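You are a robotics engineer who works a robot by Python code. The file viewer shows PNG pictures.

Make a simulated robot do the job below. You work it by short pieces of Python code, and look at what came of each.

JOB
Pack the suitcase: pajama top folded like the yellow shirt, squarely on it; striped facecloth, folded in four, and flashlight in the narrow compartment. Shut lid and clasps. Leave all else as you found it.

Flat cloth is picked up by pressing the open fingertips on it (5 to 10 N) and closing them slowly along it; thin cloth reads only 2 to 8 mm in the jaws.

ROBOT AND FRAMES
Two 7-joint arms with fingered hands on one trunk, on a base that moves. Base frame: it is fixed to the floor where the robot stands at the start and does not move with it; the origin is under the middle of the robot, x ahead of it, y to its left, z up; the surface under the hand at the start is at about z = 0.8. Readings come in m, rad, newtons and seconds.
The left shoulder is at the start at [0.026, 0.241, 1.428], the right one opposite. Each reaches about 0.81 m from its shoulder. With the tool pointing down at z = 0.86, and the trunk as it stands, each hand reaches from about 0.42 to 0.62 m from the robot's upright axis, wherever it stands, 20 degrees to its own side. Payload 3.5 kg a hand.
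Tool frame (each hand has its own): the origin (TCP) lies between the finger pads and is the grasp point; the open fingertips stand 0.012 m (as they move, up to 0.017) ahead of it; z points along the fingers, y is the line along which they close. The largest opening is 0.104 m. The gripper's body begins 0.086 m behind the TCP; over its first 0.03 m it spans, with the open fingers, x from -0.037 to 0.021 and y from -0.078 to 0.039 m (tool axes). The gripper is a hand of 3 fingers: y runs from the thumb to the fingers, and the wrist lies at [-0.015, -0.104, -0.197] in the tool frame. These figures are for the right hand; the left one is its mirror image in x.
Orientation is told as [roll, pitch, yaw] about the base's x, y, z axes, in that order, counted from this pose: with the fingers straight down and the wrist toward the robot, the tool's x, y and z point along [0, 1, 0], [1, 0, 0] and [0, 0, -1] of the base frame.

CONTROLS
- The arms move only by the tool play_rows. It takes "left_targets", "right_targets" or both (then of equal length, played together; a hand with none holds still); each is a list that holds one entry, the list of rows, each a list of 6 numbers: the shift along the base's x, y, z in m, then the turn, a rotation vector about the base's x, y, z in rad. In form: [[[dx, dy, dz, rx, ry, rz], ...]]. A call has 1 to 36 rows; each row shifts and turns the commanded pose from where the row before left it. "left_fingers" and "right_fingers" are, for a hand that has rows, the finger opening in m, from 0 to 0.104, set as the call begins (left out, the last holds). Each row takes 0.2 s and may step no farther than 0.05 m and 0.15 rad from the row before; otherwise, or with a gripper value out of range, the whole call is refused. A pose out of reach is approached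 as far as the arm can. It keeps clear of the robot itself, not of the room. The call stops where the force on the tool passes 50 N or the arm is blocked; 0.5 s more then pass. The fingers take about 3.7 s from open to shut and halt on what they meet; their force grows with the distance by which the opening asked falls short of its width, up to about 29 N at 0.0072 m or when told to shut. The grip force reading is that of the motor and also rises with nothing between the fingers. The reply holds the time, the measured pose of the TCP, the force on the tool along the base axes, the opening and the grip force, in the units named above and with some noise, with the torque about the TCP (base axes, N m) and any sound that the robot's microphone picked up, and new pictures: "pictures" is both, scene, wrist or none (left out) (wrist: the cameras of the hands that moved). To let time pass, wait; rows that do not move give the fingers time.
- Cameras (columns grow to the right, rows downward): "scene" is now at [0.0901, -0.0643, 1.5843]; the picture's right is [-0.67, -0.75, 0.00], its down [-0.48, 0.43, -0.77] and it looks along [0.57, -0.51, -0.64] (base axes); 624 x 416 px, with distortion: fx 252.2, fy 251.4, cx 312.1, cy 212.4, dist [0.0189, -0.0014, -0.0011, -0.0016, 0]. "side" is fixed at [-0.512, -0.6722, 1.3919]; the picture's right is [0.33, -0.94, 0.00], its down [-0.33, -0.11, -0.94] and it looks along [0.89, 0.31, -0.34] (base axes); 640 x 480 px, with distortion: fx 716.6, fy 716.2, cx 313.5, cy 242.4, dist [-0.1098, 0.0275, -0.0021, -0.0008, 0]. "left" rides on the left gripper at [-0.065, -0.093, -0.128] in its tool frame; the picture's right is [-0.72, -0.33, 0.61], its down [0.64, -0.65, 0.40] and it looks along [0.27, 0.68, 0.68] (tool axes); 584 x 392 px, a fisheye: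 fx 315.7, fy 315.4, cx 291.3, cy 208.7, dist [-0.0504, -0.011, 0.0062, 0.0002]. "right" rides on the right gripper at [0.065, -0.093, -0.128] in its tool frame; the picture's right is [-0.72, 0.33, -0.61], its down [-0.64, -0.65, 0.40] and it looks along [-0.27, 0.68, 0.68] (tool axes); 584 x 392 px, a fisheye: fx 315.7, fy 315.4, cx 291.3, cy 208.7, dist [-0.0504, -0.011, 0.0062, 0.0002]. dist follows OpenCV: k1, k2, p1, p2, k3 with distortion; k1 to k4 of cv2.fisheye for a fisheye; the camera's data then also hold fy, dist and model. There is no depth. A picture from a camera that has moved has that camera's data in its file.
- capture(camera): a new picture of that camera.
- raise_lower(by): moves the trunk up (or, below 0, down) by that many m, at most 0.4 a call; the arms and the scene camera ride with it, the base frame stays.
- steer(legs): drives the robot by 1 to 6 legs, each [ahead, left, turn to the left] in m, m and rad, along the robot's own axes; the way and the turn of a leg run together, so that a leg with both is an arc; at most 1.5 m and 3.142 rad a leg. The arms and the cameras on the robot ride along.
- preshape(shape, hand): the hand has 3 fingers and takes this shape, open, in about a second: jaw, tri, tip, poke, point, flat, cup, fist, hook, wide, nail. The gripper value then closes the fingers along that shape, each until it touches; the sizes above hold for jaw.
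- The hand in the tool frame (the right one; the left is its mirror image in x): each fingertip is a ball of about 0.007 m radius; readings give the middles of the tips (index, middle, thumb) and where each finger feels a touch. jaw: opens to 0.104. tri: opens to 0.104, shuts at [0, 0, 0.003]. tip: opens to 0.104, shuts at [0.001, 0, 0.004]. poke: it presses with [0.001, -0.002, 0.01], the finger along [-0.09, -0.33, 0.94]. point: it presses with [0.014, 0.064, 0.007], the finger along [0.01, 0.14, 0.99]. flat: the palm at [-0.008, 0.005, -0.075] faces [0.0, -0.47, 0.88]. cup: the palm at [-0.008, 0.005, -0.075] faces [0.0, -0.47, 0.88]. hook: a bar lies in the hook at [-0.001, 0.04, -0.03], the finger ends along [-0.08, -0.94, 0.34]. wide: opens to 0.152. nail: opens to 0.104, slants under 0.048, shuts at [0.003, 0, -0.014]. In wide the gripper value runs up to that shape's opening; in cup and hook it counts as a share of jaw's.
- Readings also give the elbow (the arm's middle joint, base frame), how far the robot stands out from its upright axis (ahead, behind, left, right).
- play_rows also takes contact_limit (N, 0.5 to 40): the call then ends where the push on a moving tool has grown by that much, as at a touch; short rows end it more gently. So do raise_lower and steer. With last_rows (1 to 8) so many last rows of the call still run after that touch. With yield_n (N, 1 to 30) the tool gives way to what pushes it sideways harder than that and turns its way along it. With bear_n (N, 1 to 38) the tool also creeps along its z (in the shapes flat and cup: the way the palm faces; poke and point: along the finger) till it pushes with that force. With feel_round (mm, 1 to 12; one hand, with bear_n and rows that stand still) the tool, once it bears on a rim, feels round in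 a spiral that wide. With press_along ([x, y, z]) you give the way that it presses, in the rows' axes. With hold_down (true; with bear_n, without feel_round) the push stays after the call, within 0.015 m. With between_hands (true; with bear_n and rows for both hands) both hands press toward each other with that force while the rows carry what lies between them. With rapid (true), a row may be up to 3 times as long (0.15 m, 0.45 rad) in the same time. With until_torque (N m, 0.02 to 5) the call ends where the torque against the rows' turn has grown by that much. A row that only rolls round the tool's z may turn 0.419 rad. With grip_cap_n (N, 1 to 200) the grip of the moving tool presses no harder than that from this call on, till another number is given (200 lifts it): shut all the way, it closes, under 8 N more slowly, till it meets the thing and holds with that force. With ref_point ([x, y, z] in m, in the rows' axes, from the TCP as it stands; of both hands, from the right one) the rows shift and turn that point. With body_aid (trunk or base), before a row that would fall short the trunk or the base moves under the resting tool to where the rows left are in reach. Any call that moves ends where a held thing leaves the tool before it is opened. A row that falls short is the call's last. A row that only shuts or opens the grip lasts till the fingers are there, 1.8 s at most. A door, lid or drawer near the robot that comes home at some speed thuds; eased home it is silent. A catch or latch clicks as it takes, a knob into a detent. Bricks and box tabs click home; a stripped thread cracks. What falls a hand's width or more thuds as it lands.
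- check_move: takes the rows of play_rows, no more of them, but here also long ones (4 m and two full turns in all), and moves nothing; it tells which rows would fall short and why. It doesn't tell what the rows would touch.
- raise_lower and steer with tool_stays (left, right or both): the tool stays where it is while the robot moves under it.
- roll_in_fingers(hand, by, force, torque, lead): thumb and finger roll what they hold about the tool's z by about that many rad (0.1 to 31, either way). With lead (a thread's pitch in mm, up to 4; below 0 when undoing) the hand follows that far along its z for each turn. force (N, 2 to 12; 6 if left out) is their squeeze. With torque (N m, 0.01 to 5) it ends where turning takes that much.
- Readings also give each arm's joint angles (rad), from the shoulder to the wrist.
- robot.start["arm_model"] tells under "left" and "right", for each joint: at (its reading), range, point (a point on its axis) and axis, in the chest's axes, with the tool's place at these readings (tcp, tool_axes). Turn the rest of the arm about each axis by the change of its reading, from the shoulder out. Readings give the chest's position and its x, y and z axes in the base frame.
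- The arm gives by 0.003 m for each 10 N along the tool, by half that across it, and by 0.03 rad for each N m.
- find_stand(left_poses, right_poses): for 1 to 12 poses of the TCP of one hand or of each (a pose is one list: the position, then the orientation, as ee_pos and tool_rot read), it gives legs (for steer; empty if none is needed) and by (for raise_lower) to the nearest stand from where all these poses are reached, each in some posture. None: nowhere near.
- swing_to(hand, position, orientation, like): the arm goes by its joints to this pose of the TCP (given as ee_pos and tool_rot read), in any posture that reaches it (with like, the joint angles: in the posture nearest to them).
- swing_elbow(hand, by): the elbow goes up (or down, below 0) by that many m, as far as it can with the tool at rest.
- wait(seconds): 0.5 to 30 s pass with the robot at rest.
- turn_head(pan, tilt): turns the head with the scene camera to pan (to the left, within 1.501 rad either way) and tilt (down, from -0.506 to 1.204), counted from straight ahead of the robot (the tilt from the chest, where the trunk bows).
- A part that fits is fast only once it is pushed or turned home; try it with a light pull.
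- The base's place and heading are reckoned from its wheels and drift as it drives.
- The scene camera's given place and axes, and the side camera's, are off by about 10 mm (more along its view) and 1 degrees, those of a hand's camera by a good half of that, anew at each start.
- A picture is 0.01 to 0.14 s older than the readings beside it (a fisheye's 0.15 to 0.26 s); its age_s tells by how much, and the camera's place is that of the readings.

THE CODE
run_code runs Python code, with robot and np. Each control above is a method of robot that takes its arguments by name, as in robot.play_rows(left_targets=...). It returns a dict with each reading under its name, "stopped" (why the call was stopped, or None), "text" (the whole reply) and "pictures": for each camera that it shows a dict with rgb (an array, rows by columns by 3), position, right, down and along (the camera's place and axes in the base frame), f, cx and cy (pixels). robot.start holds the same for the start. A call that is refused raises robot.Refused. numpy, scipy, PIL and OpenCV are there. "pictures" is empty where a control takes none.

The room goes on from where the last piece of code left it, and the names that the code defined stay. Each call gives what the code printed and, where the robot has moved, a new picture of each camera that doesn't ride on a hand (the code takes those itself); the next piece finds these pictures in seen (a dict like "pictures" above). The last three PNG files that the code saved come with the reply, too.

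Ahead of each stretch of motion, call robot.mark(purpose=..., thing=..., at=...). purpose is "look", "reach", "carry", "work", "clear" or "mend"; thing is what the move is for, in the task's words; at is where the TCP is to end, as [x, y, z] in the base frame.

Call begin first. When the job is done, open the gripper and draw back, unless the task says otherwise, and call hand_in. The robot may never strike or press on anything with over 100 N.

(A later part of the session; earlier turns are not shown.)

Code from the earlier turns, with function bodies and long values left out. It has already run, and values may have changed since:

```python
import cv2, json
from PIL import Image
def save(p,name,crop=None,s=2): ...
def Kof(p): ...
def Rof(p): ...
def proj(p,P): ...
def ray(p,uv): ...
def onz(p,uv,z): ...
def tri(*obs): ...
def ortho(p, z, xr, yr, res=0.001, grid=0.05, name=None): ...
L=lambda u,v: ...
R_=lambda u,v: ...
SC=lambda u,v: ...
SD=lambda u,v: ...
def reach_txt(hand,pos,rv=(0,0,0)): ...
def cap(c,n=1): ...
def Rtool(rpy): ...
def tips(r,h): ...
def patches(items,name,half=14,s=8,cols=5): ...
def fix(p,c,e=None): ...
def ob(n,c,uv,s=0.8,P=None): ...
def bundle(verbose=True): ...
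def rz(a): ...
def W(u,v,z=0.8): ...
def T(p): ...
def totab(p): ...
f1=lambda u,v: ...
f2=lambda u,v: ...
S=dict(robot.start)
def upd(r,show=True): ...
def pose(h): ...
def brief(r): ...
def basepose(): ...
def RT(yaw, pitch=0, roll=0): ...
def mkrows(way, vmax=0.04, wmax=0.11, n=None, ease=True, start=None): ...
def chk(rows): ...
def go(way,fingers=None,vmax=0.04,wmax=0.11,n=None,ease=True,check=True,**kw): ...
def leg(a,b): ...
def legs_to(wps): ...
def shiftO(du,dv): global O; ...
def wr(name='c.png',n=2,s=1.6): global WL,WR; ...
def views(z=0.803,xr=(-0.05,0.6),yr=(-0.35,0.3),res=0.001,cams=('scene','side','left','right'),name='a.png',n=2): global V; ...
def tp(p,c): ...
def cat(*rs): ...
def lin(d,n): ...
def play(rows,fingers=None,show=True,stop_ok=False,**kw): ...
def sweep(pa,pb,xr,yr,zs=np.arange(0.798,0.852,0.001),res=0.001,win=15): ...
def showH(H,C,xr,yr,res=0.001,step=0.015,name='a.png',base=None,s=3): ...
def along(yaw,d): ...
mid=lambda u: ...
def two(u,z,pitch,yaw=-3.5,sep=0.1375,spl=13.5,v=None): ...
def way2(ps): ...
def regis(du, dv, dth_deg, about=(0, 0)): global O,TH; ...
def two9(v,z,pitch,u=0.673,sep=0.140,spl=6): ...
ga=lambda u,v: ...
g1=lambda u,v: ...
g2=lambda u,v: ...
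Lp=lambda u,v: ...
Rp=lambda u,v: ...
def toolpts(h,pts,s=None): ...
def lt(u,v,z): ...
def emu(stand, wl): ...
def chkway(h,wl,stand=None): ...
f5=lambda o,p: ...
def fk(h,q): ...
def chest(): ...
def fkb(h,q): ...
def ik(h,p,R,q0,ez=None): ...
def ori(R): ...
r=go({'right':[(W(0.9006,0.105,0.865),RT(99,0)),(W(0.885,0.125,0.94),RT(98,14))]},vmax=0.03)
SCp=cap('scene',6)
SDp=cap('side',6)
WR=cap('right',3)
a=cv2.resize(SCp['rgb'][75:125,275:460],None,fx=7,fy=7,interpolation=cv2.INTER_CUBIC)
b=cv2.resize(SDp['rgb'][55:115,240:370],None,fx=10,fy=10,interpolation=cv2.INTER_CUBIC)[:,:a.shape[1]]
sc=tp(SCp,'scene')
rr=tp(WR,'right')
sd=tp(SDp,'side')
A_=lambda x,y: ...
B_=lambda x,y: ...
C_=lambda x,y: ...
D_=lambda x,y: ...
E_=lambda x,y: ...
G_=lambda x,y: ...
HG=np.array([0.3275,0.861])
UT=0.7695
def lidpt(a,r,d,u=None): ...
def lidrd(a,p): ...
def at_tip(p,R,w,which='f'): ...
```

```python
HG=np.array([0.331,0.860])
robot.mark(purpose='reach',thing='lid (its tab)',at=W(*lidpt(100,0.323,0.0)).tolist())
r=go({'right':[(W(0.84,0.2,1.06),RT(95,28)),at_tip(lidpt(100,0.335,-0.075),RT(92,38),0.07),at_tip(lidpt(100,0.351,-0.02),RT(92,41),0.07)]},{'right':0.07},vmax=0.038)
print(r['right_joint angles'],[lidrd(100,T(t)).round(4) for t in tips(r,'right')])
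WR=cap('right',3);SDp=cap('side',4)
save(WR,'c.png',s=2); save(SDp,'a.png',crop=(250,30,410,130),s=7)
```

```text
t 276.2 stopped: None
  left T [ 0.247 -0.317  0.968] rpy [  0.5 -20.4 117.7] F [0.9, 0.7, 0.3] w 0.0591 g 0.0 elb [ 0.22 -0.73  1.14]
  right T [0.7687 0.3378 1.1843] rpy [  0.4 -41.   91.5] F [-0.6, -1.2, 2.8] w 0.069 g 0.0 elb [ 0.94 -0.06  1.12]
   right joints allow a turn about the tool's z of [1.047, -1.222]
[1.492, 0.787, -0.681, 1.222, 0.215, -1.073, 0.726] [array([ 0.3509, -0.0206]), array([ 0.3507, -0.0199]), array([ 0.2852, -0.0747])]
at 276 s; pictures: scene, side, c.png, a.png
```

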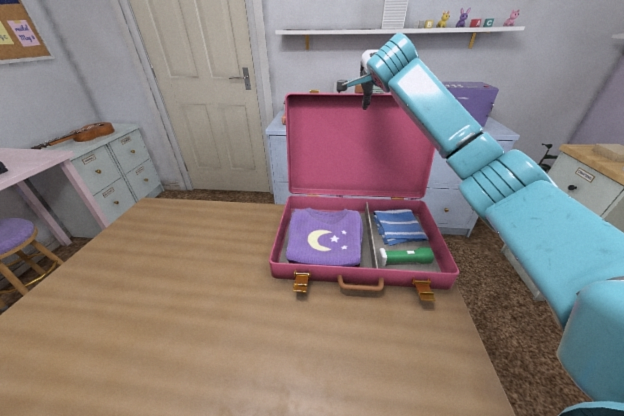

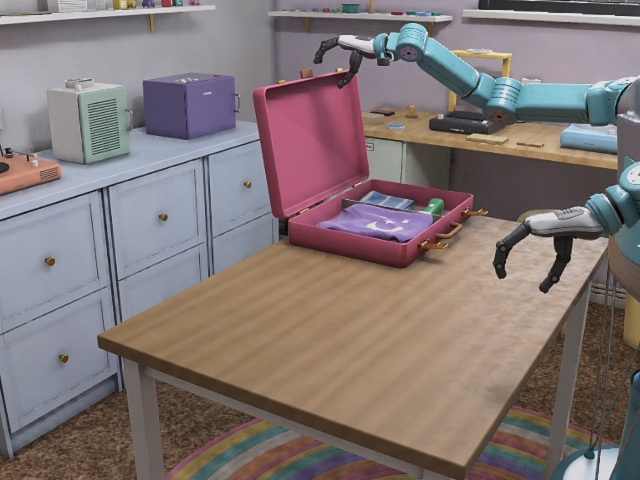

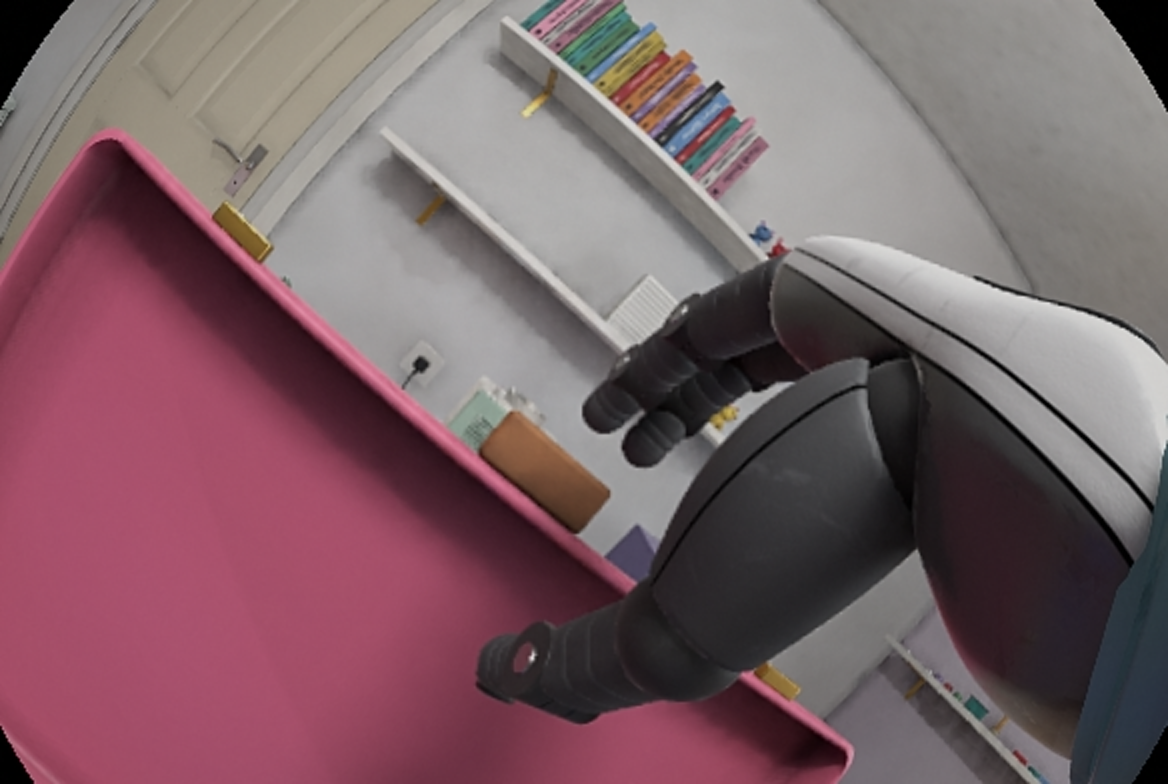

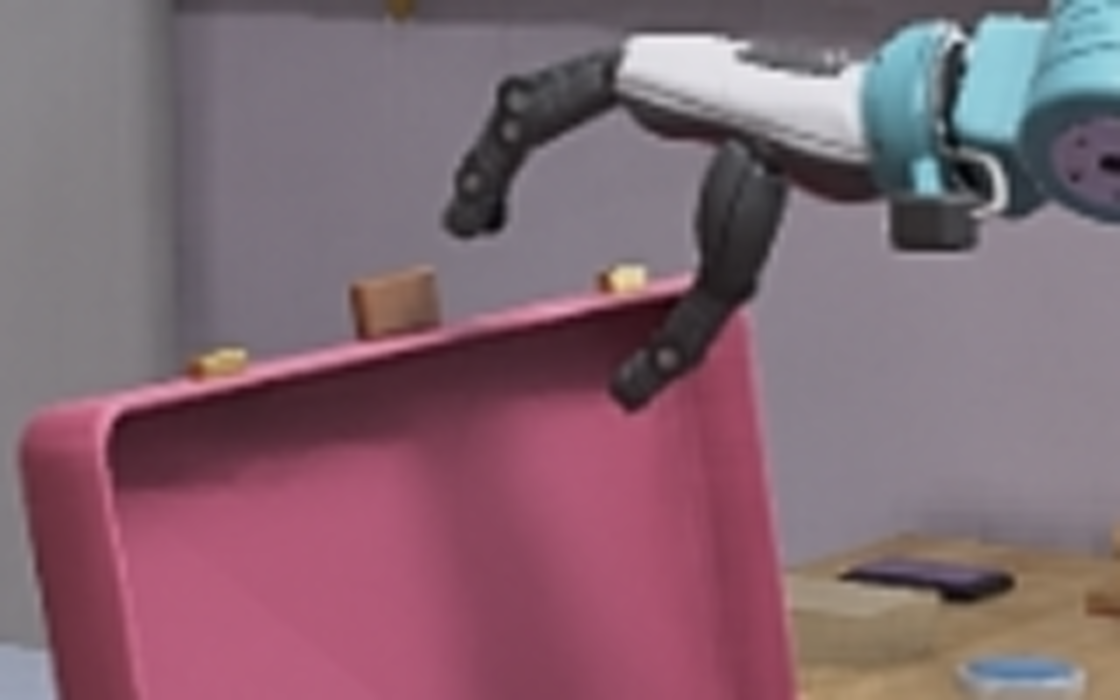

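```python
rr=tp(WR,'right'); sd=tp(SDp,'side')
H_=lambda x,y:((x+.5)/2-.5,(y+.5)/2-.5); J_=lambda x,y:(250+(x+.5)/7-.5,30+(y+.5)/7-.5)
tt=np.array([T(t) for t in tips(S,'right')])
print('tips in side px',((proj(sd,tt)+.5-[250,30])*7-.5).round(0),'in wrist',((proj(rr,tt)+.5)*2-.5).round(0))
for nm,a,b,c in [('L',H_(516,410),J_(360,283),A_(563,73)),('R',H_(611,491),J_(435,266),A_(683,73))]:
    for obs in [((rr,a),(sd,b)),((rr,a),(sc,c)),((rr,a),(sd,b),(sc,c))]:
        X,e=tri(*obs); print(nm,X,e,lidrd(100,X).round(4))
```

```text
tips in side px [[473. 214.]
 [496. 210.]
 [640. 381.]] in wrist [[604. 412.]
 [641. 446.]
 [507. 670.]]
L [0.7479 0.4108 1.1853] [0.0014 0.0014] [0.3342 0.0221]
L [0.7442 0.3866 1.1897] [0.0002 0.0002] [ 0.3343 -0.0025]
L [0.7467 0.4098 1.1855] [0.0017 0.0014 0.001 ] [0.3342 0.0211]
R [0.7948 0.4083 1.1863] [0.0009 0.0009] [0.3348 0.0195]
R [0.7925 0.4021 1.1877] [0.0004 0.0004] [0.3351 0.0131]
R [0.7937 0.4074 1.1864] [0.0012 0.0009 0.0005] [0.3347 0.0186]
at 276 s; pictures: none, as the robot has not moved
```

```python
UT=0.770
robot.mark(purpose='work',thing='lid',at=W(*lidpt(85,0.323,-0.01)).tolist())
way={'right':[at_tip(lidpt(100,0.35,0.028),RT(91.5,41),0.07),at_tip(lidpt(100,0.342,0.039),RT(91.5,41),0.07),at_tip(lidpt(100,0.328,0.037),RT(91.5,41),0.07),at_tip(lidpt(96,0.326,0.032),RT(91,33),0.07),at_tip(lidpt(91,0.3255,0.031),RT(90.7,22),0.07),at_tip(lidpt(86,0.3255,0.031),RT(90.5,10),0.07)]}
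rows=mkrows(way,vmax=0.011,wmax=0.06); print(len(rows['right']),chk(rows)[:200])
assert 'every row' in chk(rows)
r=play(rows)
print(r['right_joint angles'],[lidrd(86,T(t)).round(4) for t in tips(r,'right')],r.get('right_touch'))
WR=cap('right',3);SDp=cap('side',4)
save(WR,'c.png',s=2); save(SDp,'a.png',crop=(270,20,430,130),s=7)
```

```text
19 every row is in reach
t 280.4 stopped: None
  left T [ 0.247 -0.317  0.968] rpy [  0.5 -20.4 117.7] F [0.2, 0.8, -0.1] w 0.0591 g 0.0 elb [ 0.22 -0.73  1.14]
  right T [0.7676 0.2964 1.1831] rpy [ -0.3 -10.   91. ] F [0.4, 0.1, 0.7] w 0.0708 g 0.0 elb [ 0.88 -0.06  1.21]
   right_touch [[0.0063, 0.0363, 0.0036], [-0.0103, 0.035, 0.0034], None]
   right joints allow a turn about the tool's z of [0.524, -0.524]
[1.859, 0.569, -0.703, 0.7, 0.466, -1.457, 0.393] [array([0.3248, 0.0314]), array([0.325 , 0.0321]), array([ 0.3175, -0.0547])] [[0.0063, 0.0363, 0.0036], [-0.0103, 0.035, 0.0034], None]
at 280 s; pictures: scene, side, c.png, a.png
```

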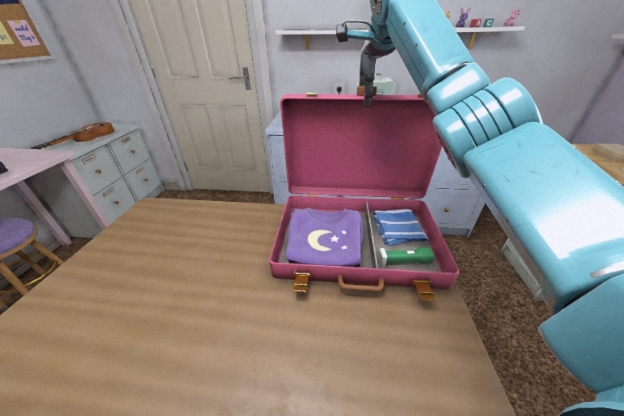

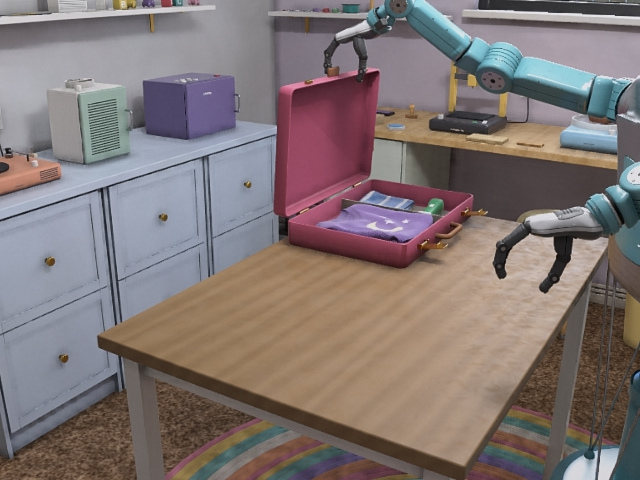

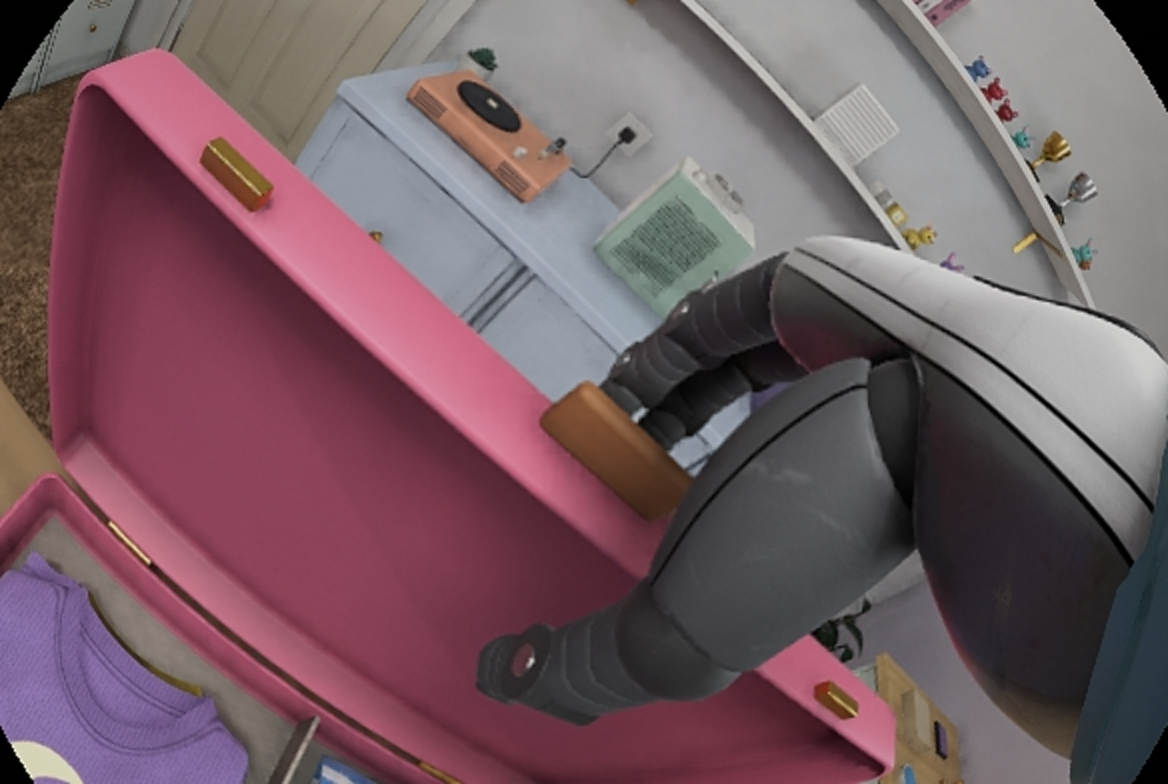

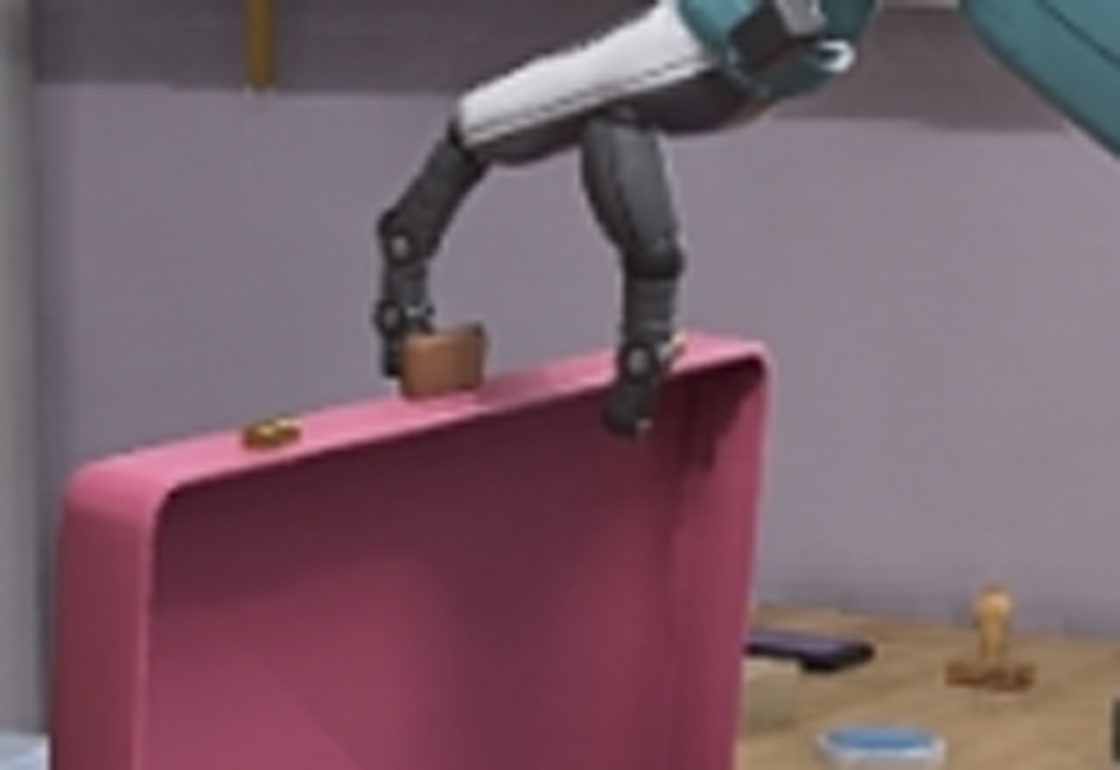

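```python
r=play({'right':np.vstack([lin([0,0,0.0015],1),np.zeros((7,6))])},{'right':0.0},grip_cap_n=9)
p=T(pose('right')[0]); print(r['right_fingertips'],r.get('right_touch'))
WR=cap('right',3);SDp=cap('side',4)
save(WR,'c.png',s=2); save(SDp,'a.png',crop=(270,20,430,130),s=7)
```

```text
t 282.4 stopped: None
  left T [ 0.247 -0.317  0.968] rpy [  0.5 -20.4 117.8] F [0.8, 0.9, -0.1] w 0.0591 g 0.2 elb [ 0.22 -0.73  1.14]
  right T [0.7676 0.2967 1.1841] rpy [ -0.3 -10.   91. ] F [0.4, -0.7, 0.6] w 0.061 g 0.0 elb [ 0.88 -0.06  1.21]
   left_mean force [0.72, 0.69, 0.06]
   right_mean force [0.42, -0.64, 0.58]
   right joints allow a turn about the tool's z of [0.524, -0.524]
[[0.0063, 0.0494, 0.0048], [-0.011, 0.042, 0.0043], [0.0006, -0.0253, 0.0023]] None
at 283 s; pictures: scene, side, c.png, a.png
```

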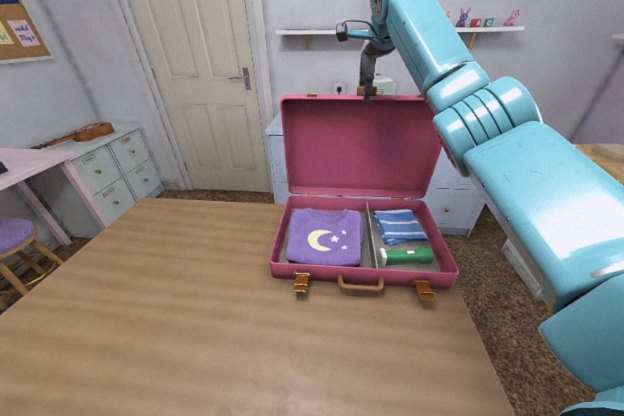

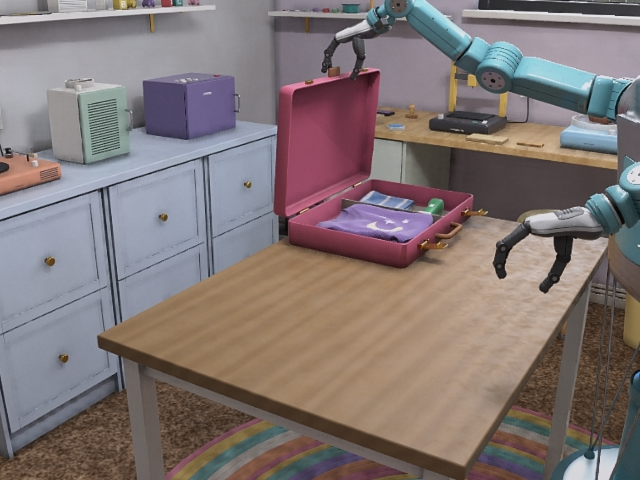

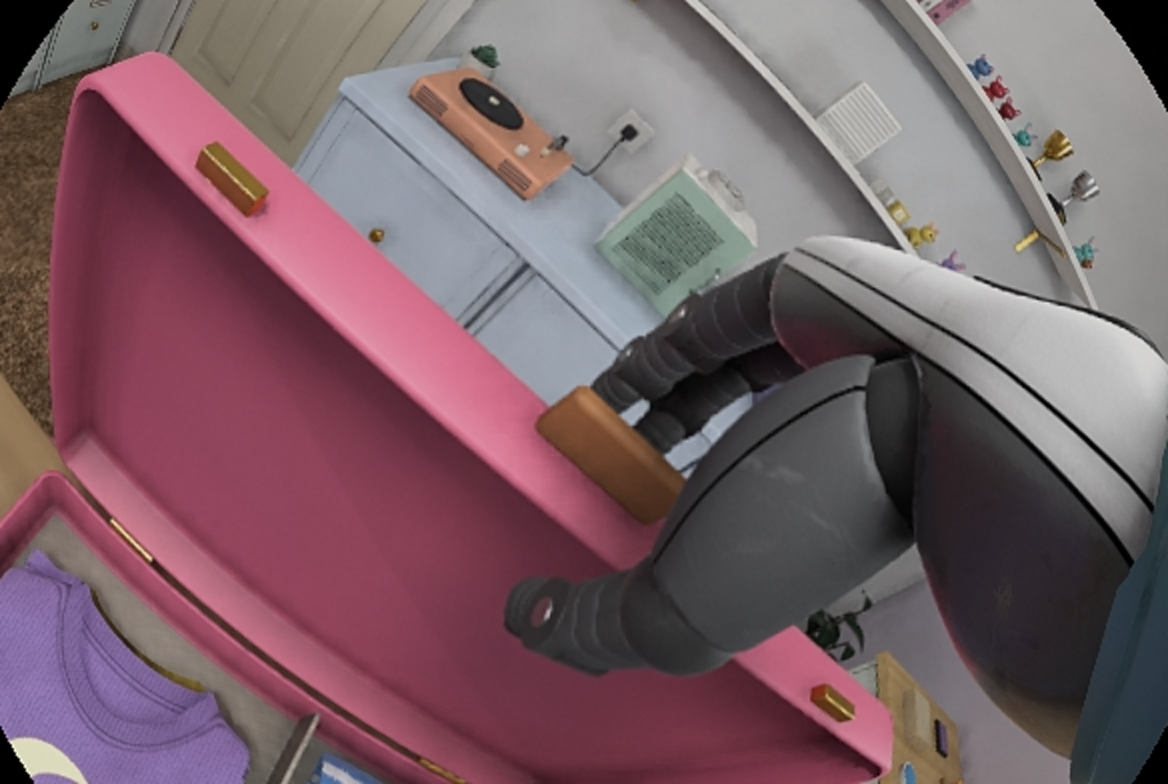

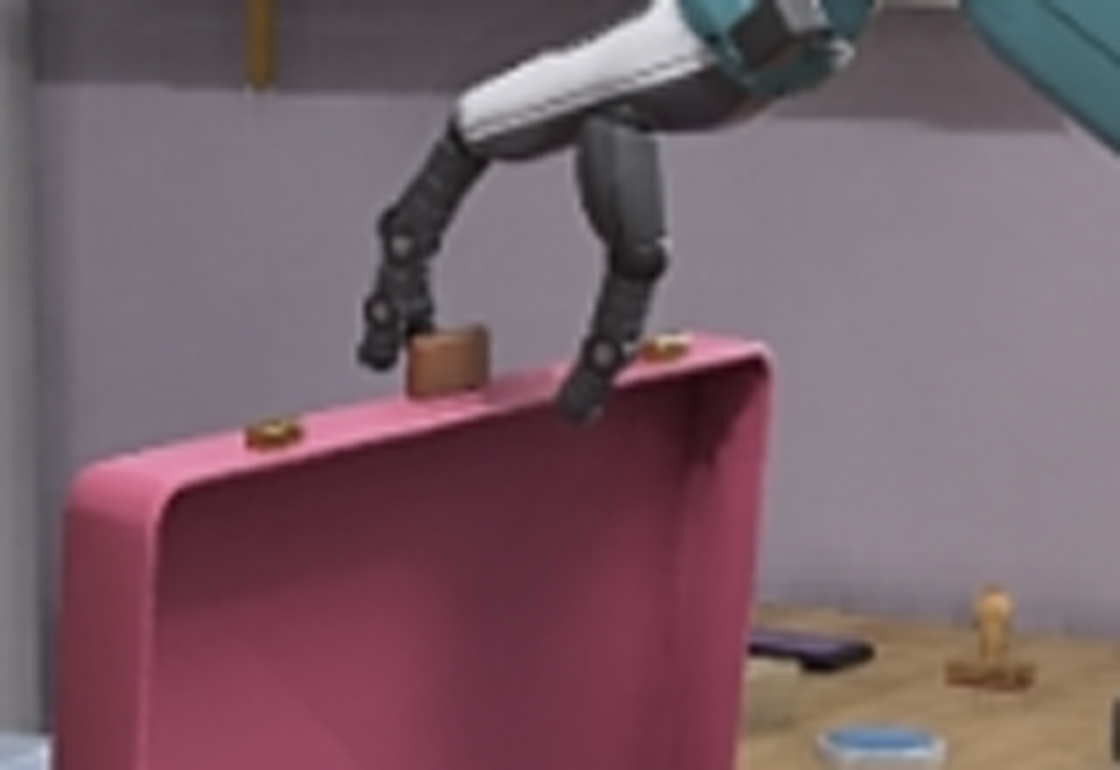

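```python
r=play({'right':np.zeros((8,6))})
print(r['right_fingertips'],r.get('right_touch'))
WR=cap('right',3);SDp=cap('side',4)
save(WR,'c.png',s=2); save(SDp,'a.png',crop=(270,20,430,130),s=7)
```

```text
t 288.0 stopped: None
  left T [ 0.247  -0.3172  0.968 ] rpy [  0.5 -20.4 117.8] F [0.2, 0.6, 0.2] w 0.0591 g 0.1 elb [ 0.22 -0.73  1.14]
  right T [0.7675 0.2973 1.1845] rpy [ -0.3 -10.1  90.9] F [0.2, -1.2, 1.4] w 0.0129 g 8.9 elb [ 0.88 -0.06  1.21]
   left_mean force [0.73, 0.68, 0.03]
   right_mean force [0.52, -0.47, 0.83]
   right_touch [[0.0061, 0.021, 0.0028], [-0.0109, 0.021, 0.0034], [0.0021, 0.0135, 0.0005]]
   right joints allow a turn about the tool's z of [0.349, -0.524]
[[0.0056, 0.0272, 0.0031], [-0.0111, 0.0269, 0.0052], [-0.0001, 0.0081, -0.0002]] [[0.0061, 0.021, 0.0028], [-0.0109, 0.021, 0.0034], [0.0021, 0.0135, 0.0005]]
at 288 s; pictures: scene, side, c.png, a.png
```

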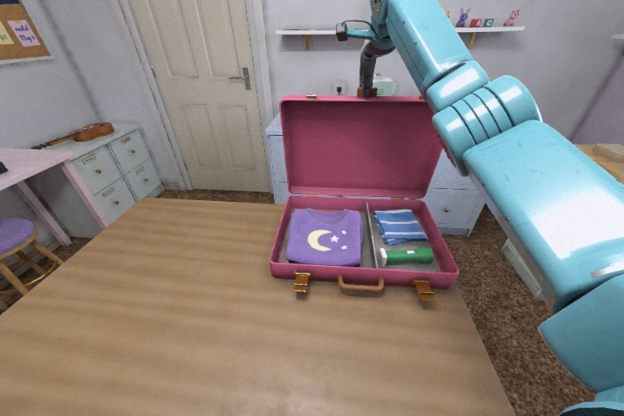

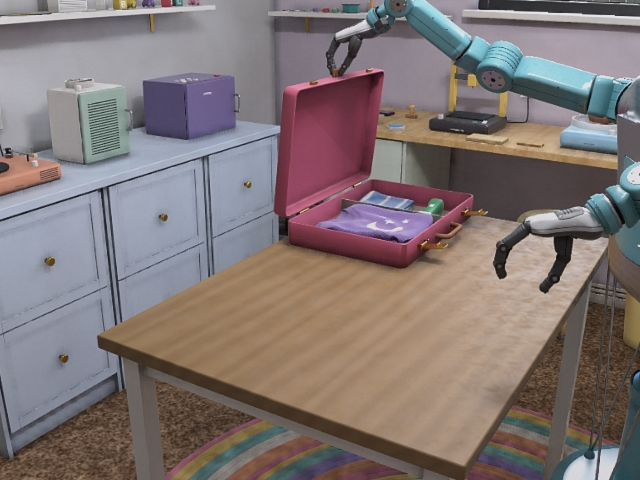

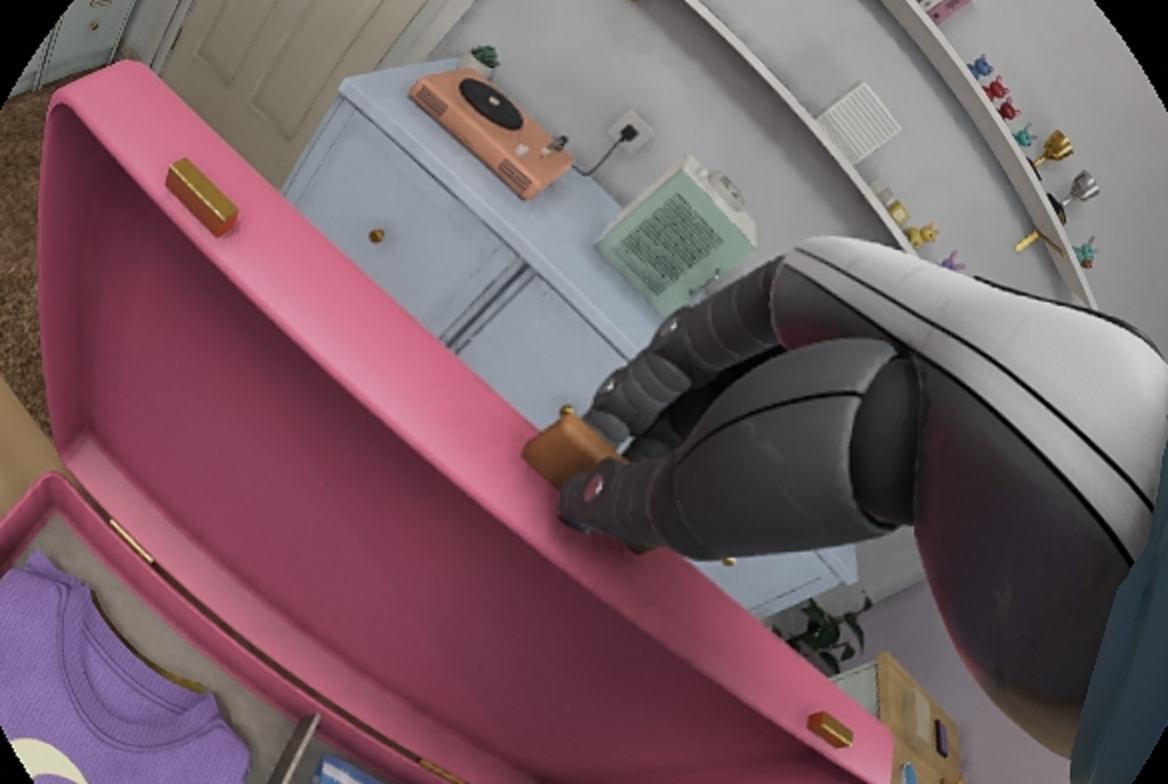

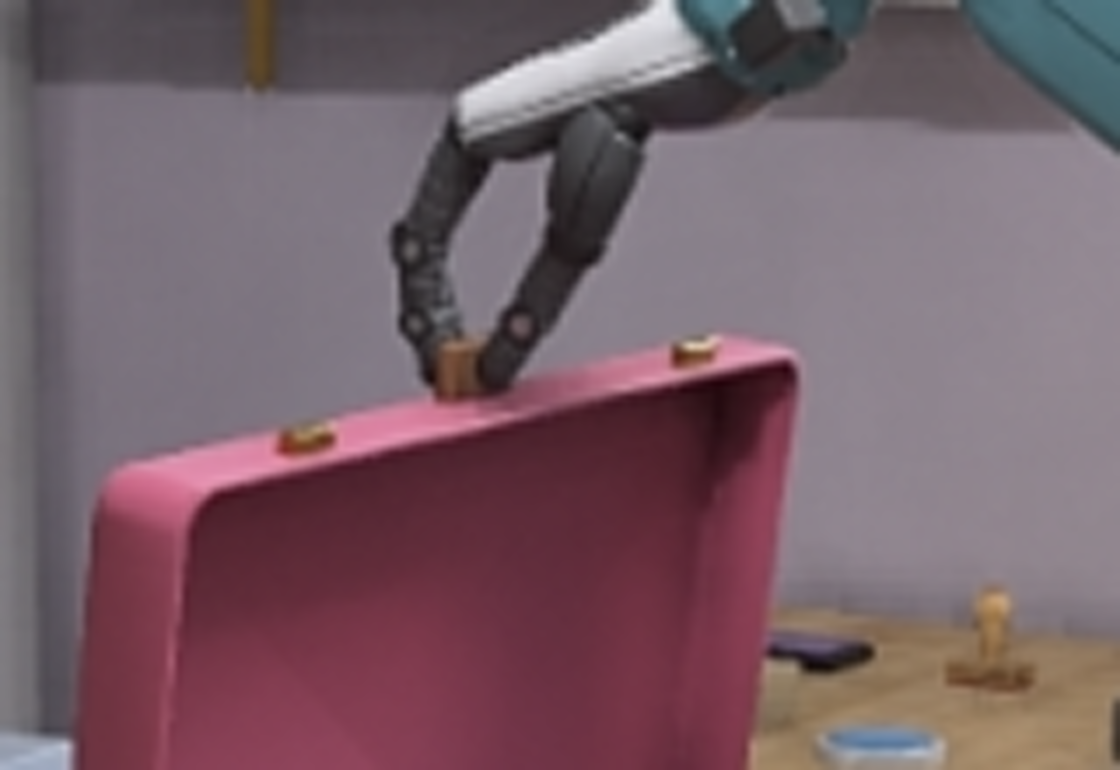

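```python
Gt=np.array([0,0.0175,0.002])
p,R=pose('right'); G=T(p+R@Gt); q=G[1:]-HG; rho=np.linalg.norm(q); phi=np.degrees(np.arctan2(q[1],-q[0])); 
dG=0.021; rG=np.sqrt(rho**2-dG**2); a0=phi-np.degrees(np.arcsin(dG/rho)); print(G,rG,a0)
def Gpose(a,pitch,r=None,yaw=90.6):
    R=RT(yaw,pitch); g=lidpt(a,r or rG,dG,u=G[0]+0.005*(1-np.cos(np.radians(a0-a)))); return (W(*g)-R@Gt,R)
robot.mark(purpose='work',thing='lid',at=Gpose(45,42)[0].tolist())
way={'right':[Gpose(a,np.interp(a,[45,a0],[42,10])) for a in np.linspace(a0,45,7)[1:]]}
rows=mkrows(way,vmax=0.02,wmax=0.06); print(len(rows['right']),chk(rows)[:200])
assert 'every row' in chk(rows)
r=play(rows)
print(r['right_joint angles'],r['right_fingertips'],r.get('right_touch'))
WR=cap('right',3);SDp=cap('side',4)
save(WR,'c.png',s=2); save(SDp,'a.png',crop=(270,50,530,270),s=4)
```

```text
[0.7672294  0.31492104 1.18559504] 0.3253147180504689 83.4793594395928
13 every row is in reach
t 291.0 stopped: None
  left T [ 0.247  -0.3173  0.968 ] rpy [  0.4 -20.4 117.8] F [0.8, 0.8, -0.2] w 0.0591 g 0.0 elb [ 0.22 -0.73  1.14]
  right T [0.7685 0.1008 1.0948] rpy [  0.7 -42.2  90.3] F [-1.0, -2.5, 3.4] w 0.0129 g 9.2 elb [ 1.05 -0.1   1.07]
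   right_touch [[0.006, 0.0213, 0.004], [-0.0108, 0.0214, 0.0037], [0.0007, 0.0137, 0.0004]]
   right joints allow a turn about the tool's z of [0.349, -4.712]
[1.014, 1.11, -0.686, 2.374, 0.075, -1.745, 1.241] [[0.0056, 0.0272, 0.0031], [-0.0111, 0.0269, 0.0052], [-0.0001, 0.0081, -0.0002]] [[0.006, 0.0213, 0.004], [-0.0108, 0.0214, 0.0037], [0.0007, 0.0137, 0.0004]]
at 291 s; pictures: scene, side, c.png, a.png
```

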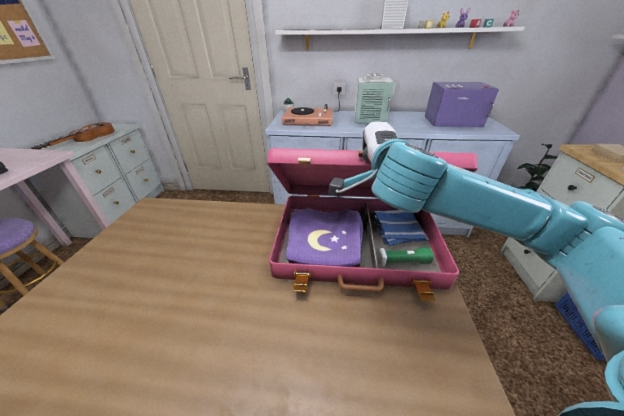

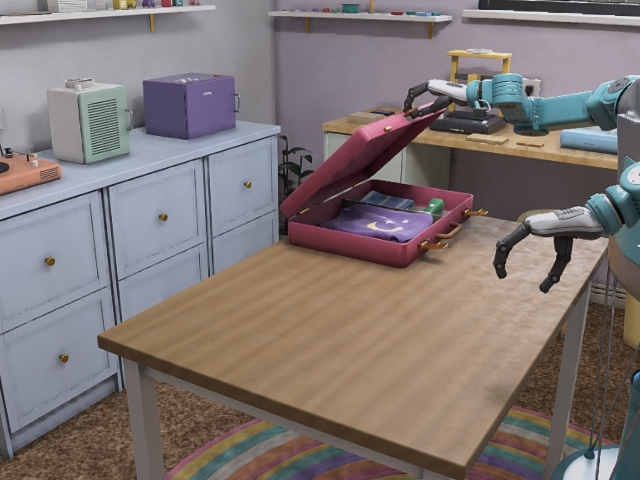

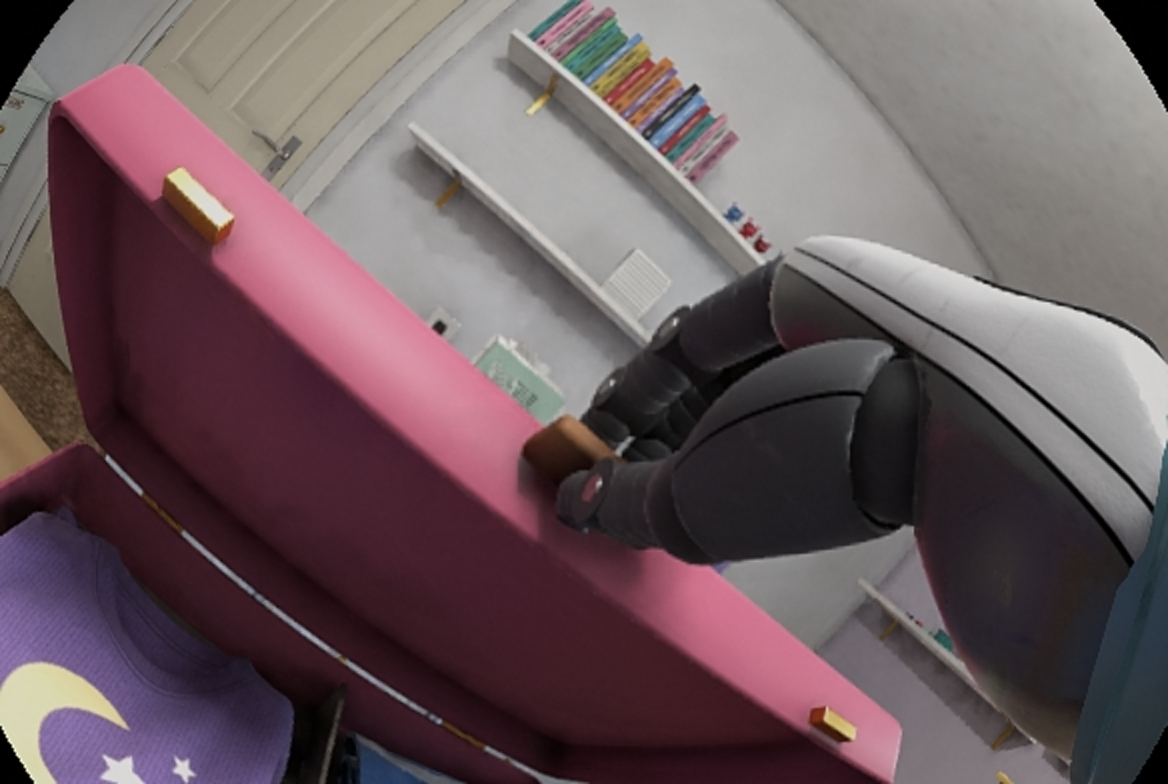

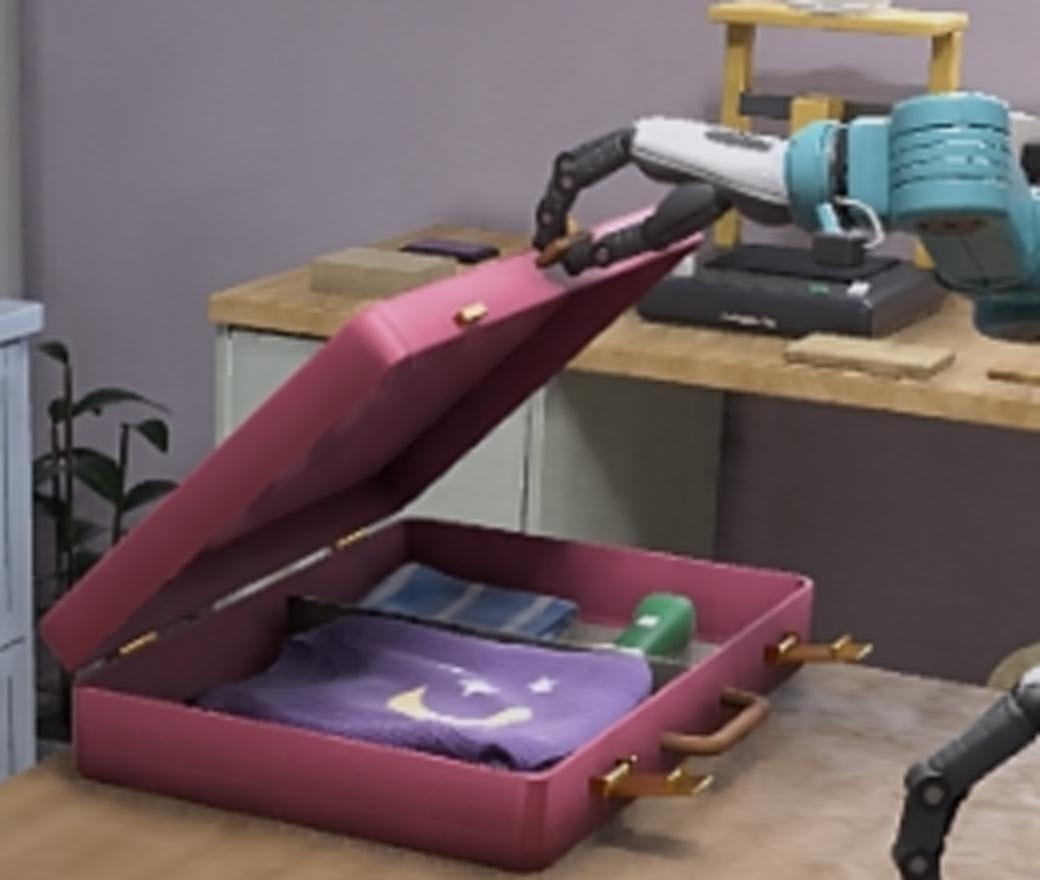

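```python
ST=(0.755,-0.675,92)
print(chkway('right',[(T(p),R) for p,R in [Gpose(45,42),Gpose(20,53),Gpose(0,57)]]+[((0.915,-0.03,0.855),RT(90,50)),((0.915,0.02,0.91),RT(90,50)),((0.633,-0.03,0.855),RT(95,50))],ST)[:200])
p_before=pose('right')
robot.mark(purpose='work',thing='lid',at=p_before[0].tolist())
r=robot.steer(legs=legs_to([ST]),tool_stays='right'); upd(r); print(r['stopped'])
print(basepose(),pose('right')[0]-p_before[0],r['right_joint angles'],r['right_fingertips'],r.get('right_touch'))
r=robot.turn_head(pan=0.0,tilt=0.55); upd(r)
WR=cap('right',3);SDp=cap('side',4);SCp=cap('scene',4)
save(WR,'c.png',s=2); save(SDp,'a.png',crop=(270,50,530,270),s=4)
```

```text
every row is in reach
right fingertips at the last pose, as now bent (base frame): [[0.656, -0.402, 0.873], [0.672, -0.395, 0.873], [0.667, -0.414, 0.861]]
legs [[-0.119, 0.032, -0.544]] min to leg 0.324, to top 0.209 end [ 0.755 -0.675  1.606]
t 295.9 stopped: None
  left T [ 0.4446 -0.2164  0.9683] rpy [  0.5 -20.4  87. ] F [1.1, -0.1, 0.3] w 0.0591 g 0.0 elb [ 0.21 -0.56  1.15]
  right T [0.7638 0.1017 1.094 ] rpy [  0.5 -41.9  90.2] F [2.5, -4.0, 1.1] w 0.0131 g 9.2 elb [ 0.98 -0.29  1.09]
   right_touch [[0.006, 0.0222, 0.0048], [-0.0109, 0.0218, 0.0044], [0.0007, 0.0141, -0.0008]]
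None
[ 0.75243065 -0.67111969  1.61974678] [-0.0044  0.002  -0.0008] [1.463, 0.098, -1.005, 1.14, -0.042, -1.047, 1.044] [[0.0062, 0.0272, 0.0044], [-0.0107, 0.0281, 0.0036], [0.0, 0.008, 0.001]] [[0.006, 0.0222, 0.0048], [-0.0109, 0.0218, 0.0044], [0.0007, 0.0141, -0.0008]]
t 297.3 stopped: None
  left T [ 0.4445 -0.2165  0.9682] rpy [  0.5 -20.4  87. ] F [1.1, 0.1, -0.3] w 0.0591 g 0.1 elb [ 0.21 -0.56  1.15]
  right T [0.7639 0.1014 1.0939] rpy [  0.5 -41.9  90.3] F [1.4, -3.5, 0.5] w 0.0131 g 9.1 elb [ 0.98 -0.29  1.09]
   right_touch [[0.0059, 0.0222, 0.004], [-0.0111, 0.0215, 0.0032], [-0.0001, 0.0145, 0.0003]]
at 297 s; pictures: scene, side, c.png, a.png
```

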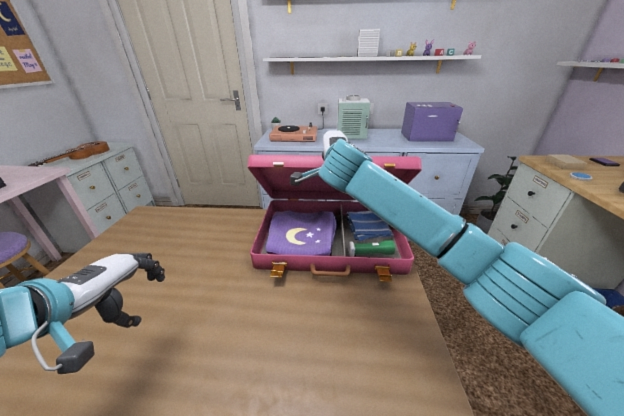

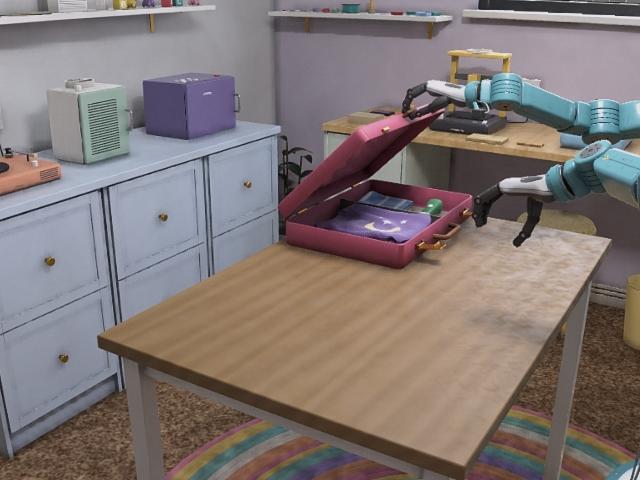

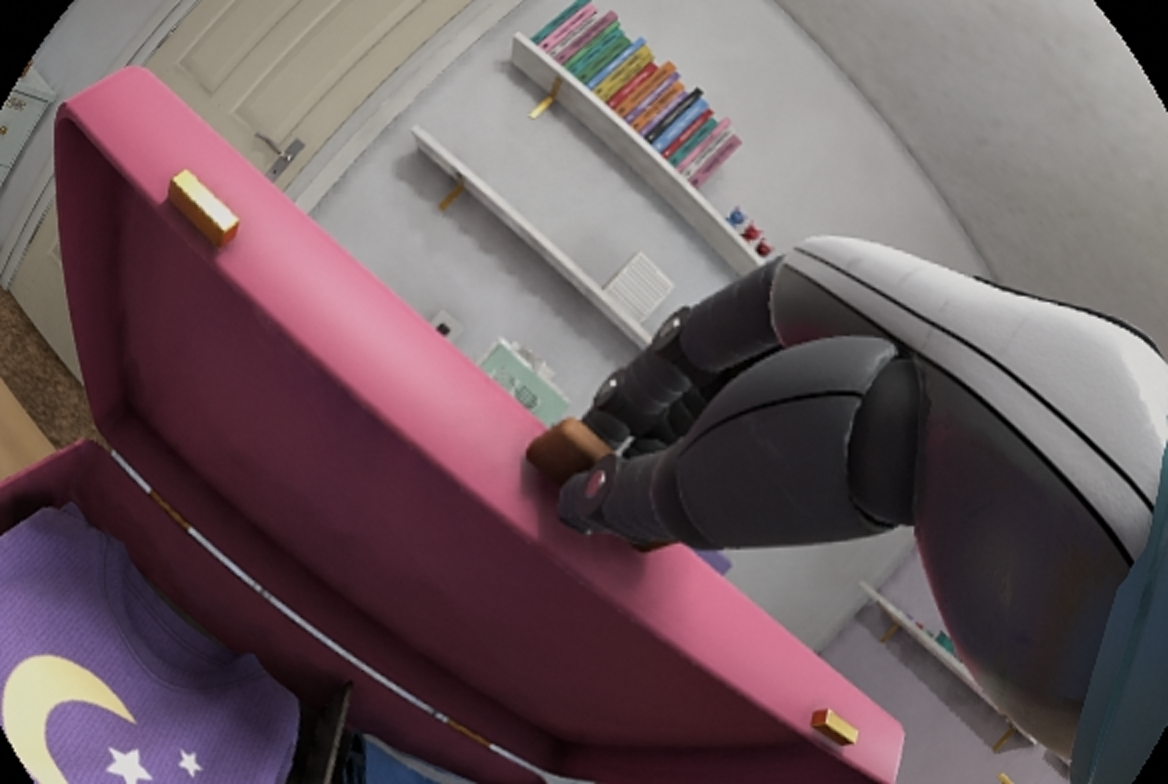

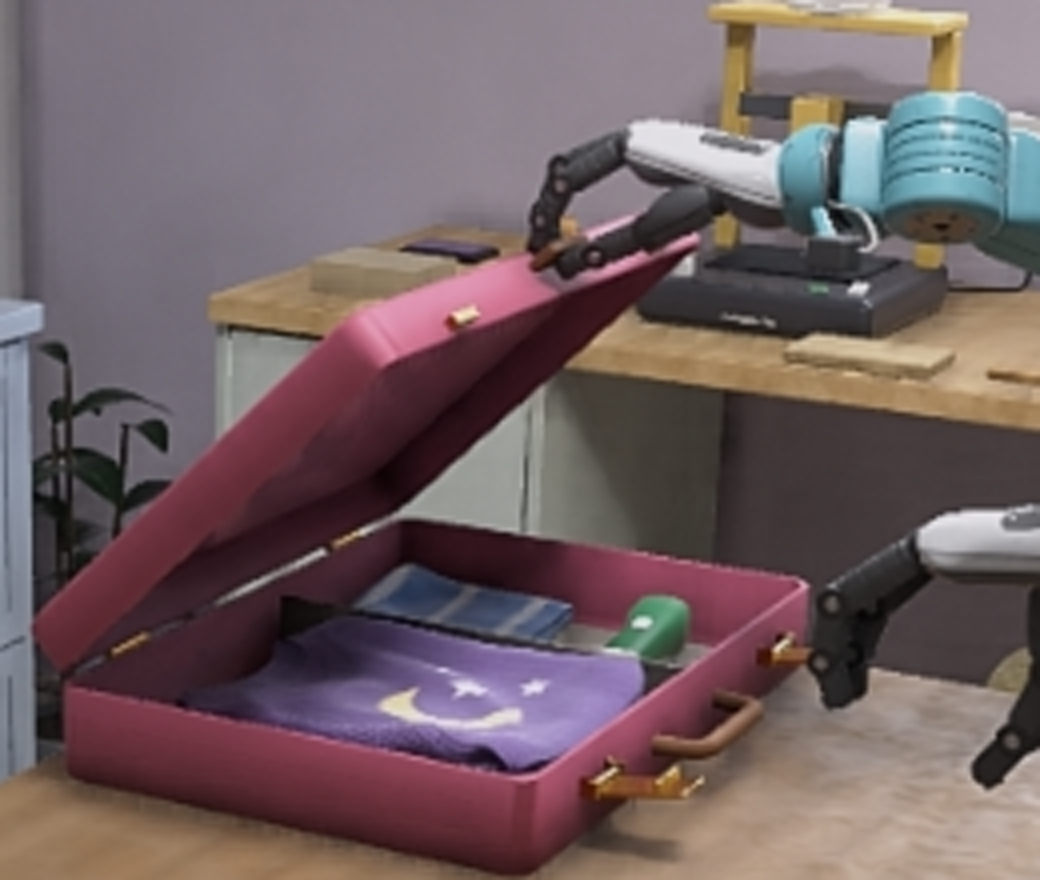

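```python
Gt=np.array([0,0.018,0.0025])
p,R=pose('right'); G=T(p+R@Gt); rG=0.3258
rho=np.hypot(rG,dG); phi=np.arcsin((G[2]-0.860)/rho); HG=np.array([G[1]+rho*np.cos(phi),0.860]); a1=np.degrees(phi-np.arcsin(dG/rho)); print(G,HG,a1)
def Gpose(a,pitch,yaw=90.3):
    R=RT(yaw,pitch); g=lidpt(a,rG,dG,u=G[0]); return (W(*g)-R@Gt,R)
robot.mark(purpose='work',thing='lid',at=Gpose(0,55)[0].tolist())
A=mkrows({'right':[Gpose(a,np.interp(a,[0,20,a1],[55,53,42])) for a in np.linspace(a1,5,7)[1:]]},vmax=0.02,wmax=0.06)['right']
B=mkrows({'right':[Gpose(0.6,55)]},vmax=0.007,start={'right':Gpose(5,54.5)},ease=False)['right']
rows={'right':np.vstack([A,B])}; print(len(rows['right']),chk(rows)[:200])
assert 'every row' in chk(rows)
r=play(rows)
print(r['right_joint angles'],r['right_fingertips'],r.get('right_touch'))
WR=cap('right',3);SDp=cap('side',4);SCp=cap('scene',4)
save(WR,'c.png',s=2); save(SDp,'a.png',crop=(270,130,530,290),s=4.5)
```

```text
[0.76383755 0.11651833 1.10405587] [0.33336706 0.86      ] 44.690245361360795
18 every row is in reach
t 301.3 stopped: None
  left T [ 0.4444 -0.2166  0.9682] rpy [  0.5 -20.4  87. ] F [0.8, -0.2, 0.4] w 0.0591 g 0.1 elb [ 0.21 -0.56  1.15]
  right T [ 0.7622 -0.0061  0.8715] rpy [ -0.6 -55.3  90.7] F [-1.0, -5.6, 1.9] w 0.0131 g 9.5 elb [ 1.01 -0.37  0.94]
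   right_touch [[0.0062, 0.0238, 0.0066], [-0.0115, 0.0307, 0.009], [0.0012, 0.0088, -0.001]]
   right joints allow a turn about the tool's z of [2.094, -1.92]
[0.918, 0.211, -1.26, 1.353, -0.887, -1.1, 1.691] [[0.0062, 0.0272, 0.0044], [-0.0107, 0.0281, 0.0036], [0.0006, 0.0036, 0.0026]] [[0.0062, 0.0238, 0.0066], [-0.0115, 0.0307, 0.009], [0.0012, 0.0088, -0.001]]
at 301 s; pictures: scene, side, c.png, a.png
```

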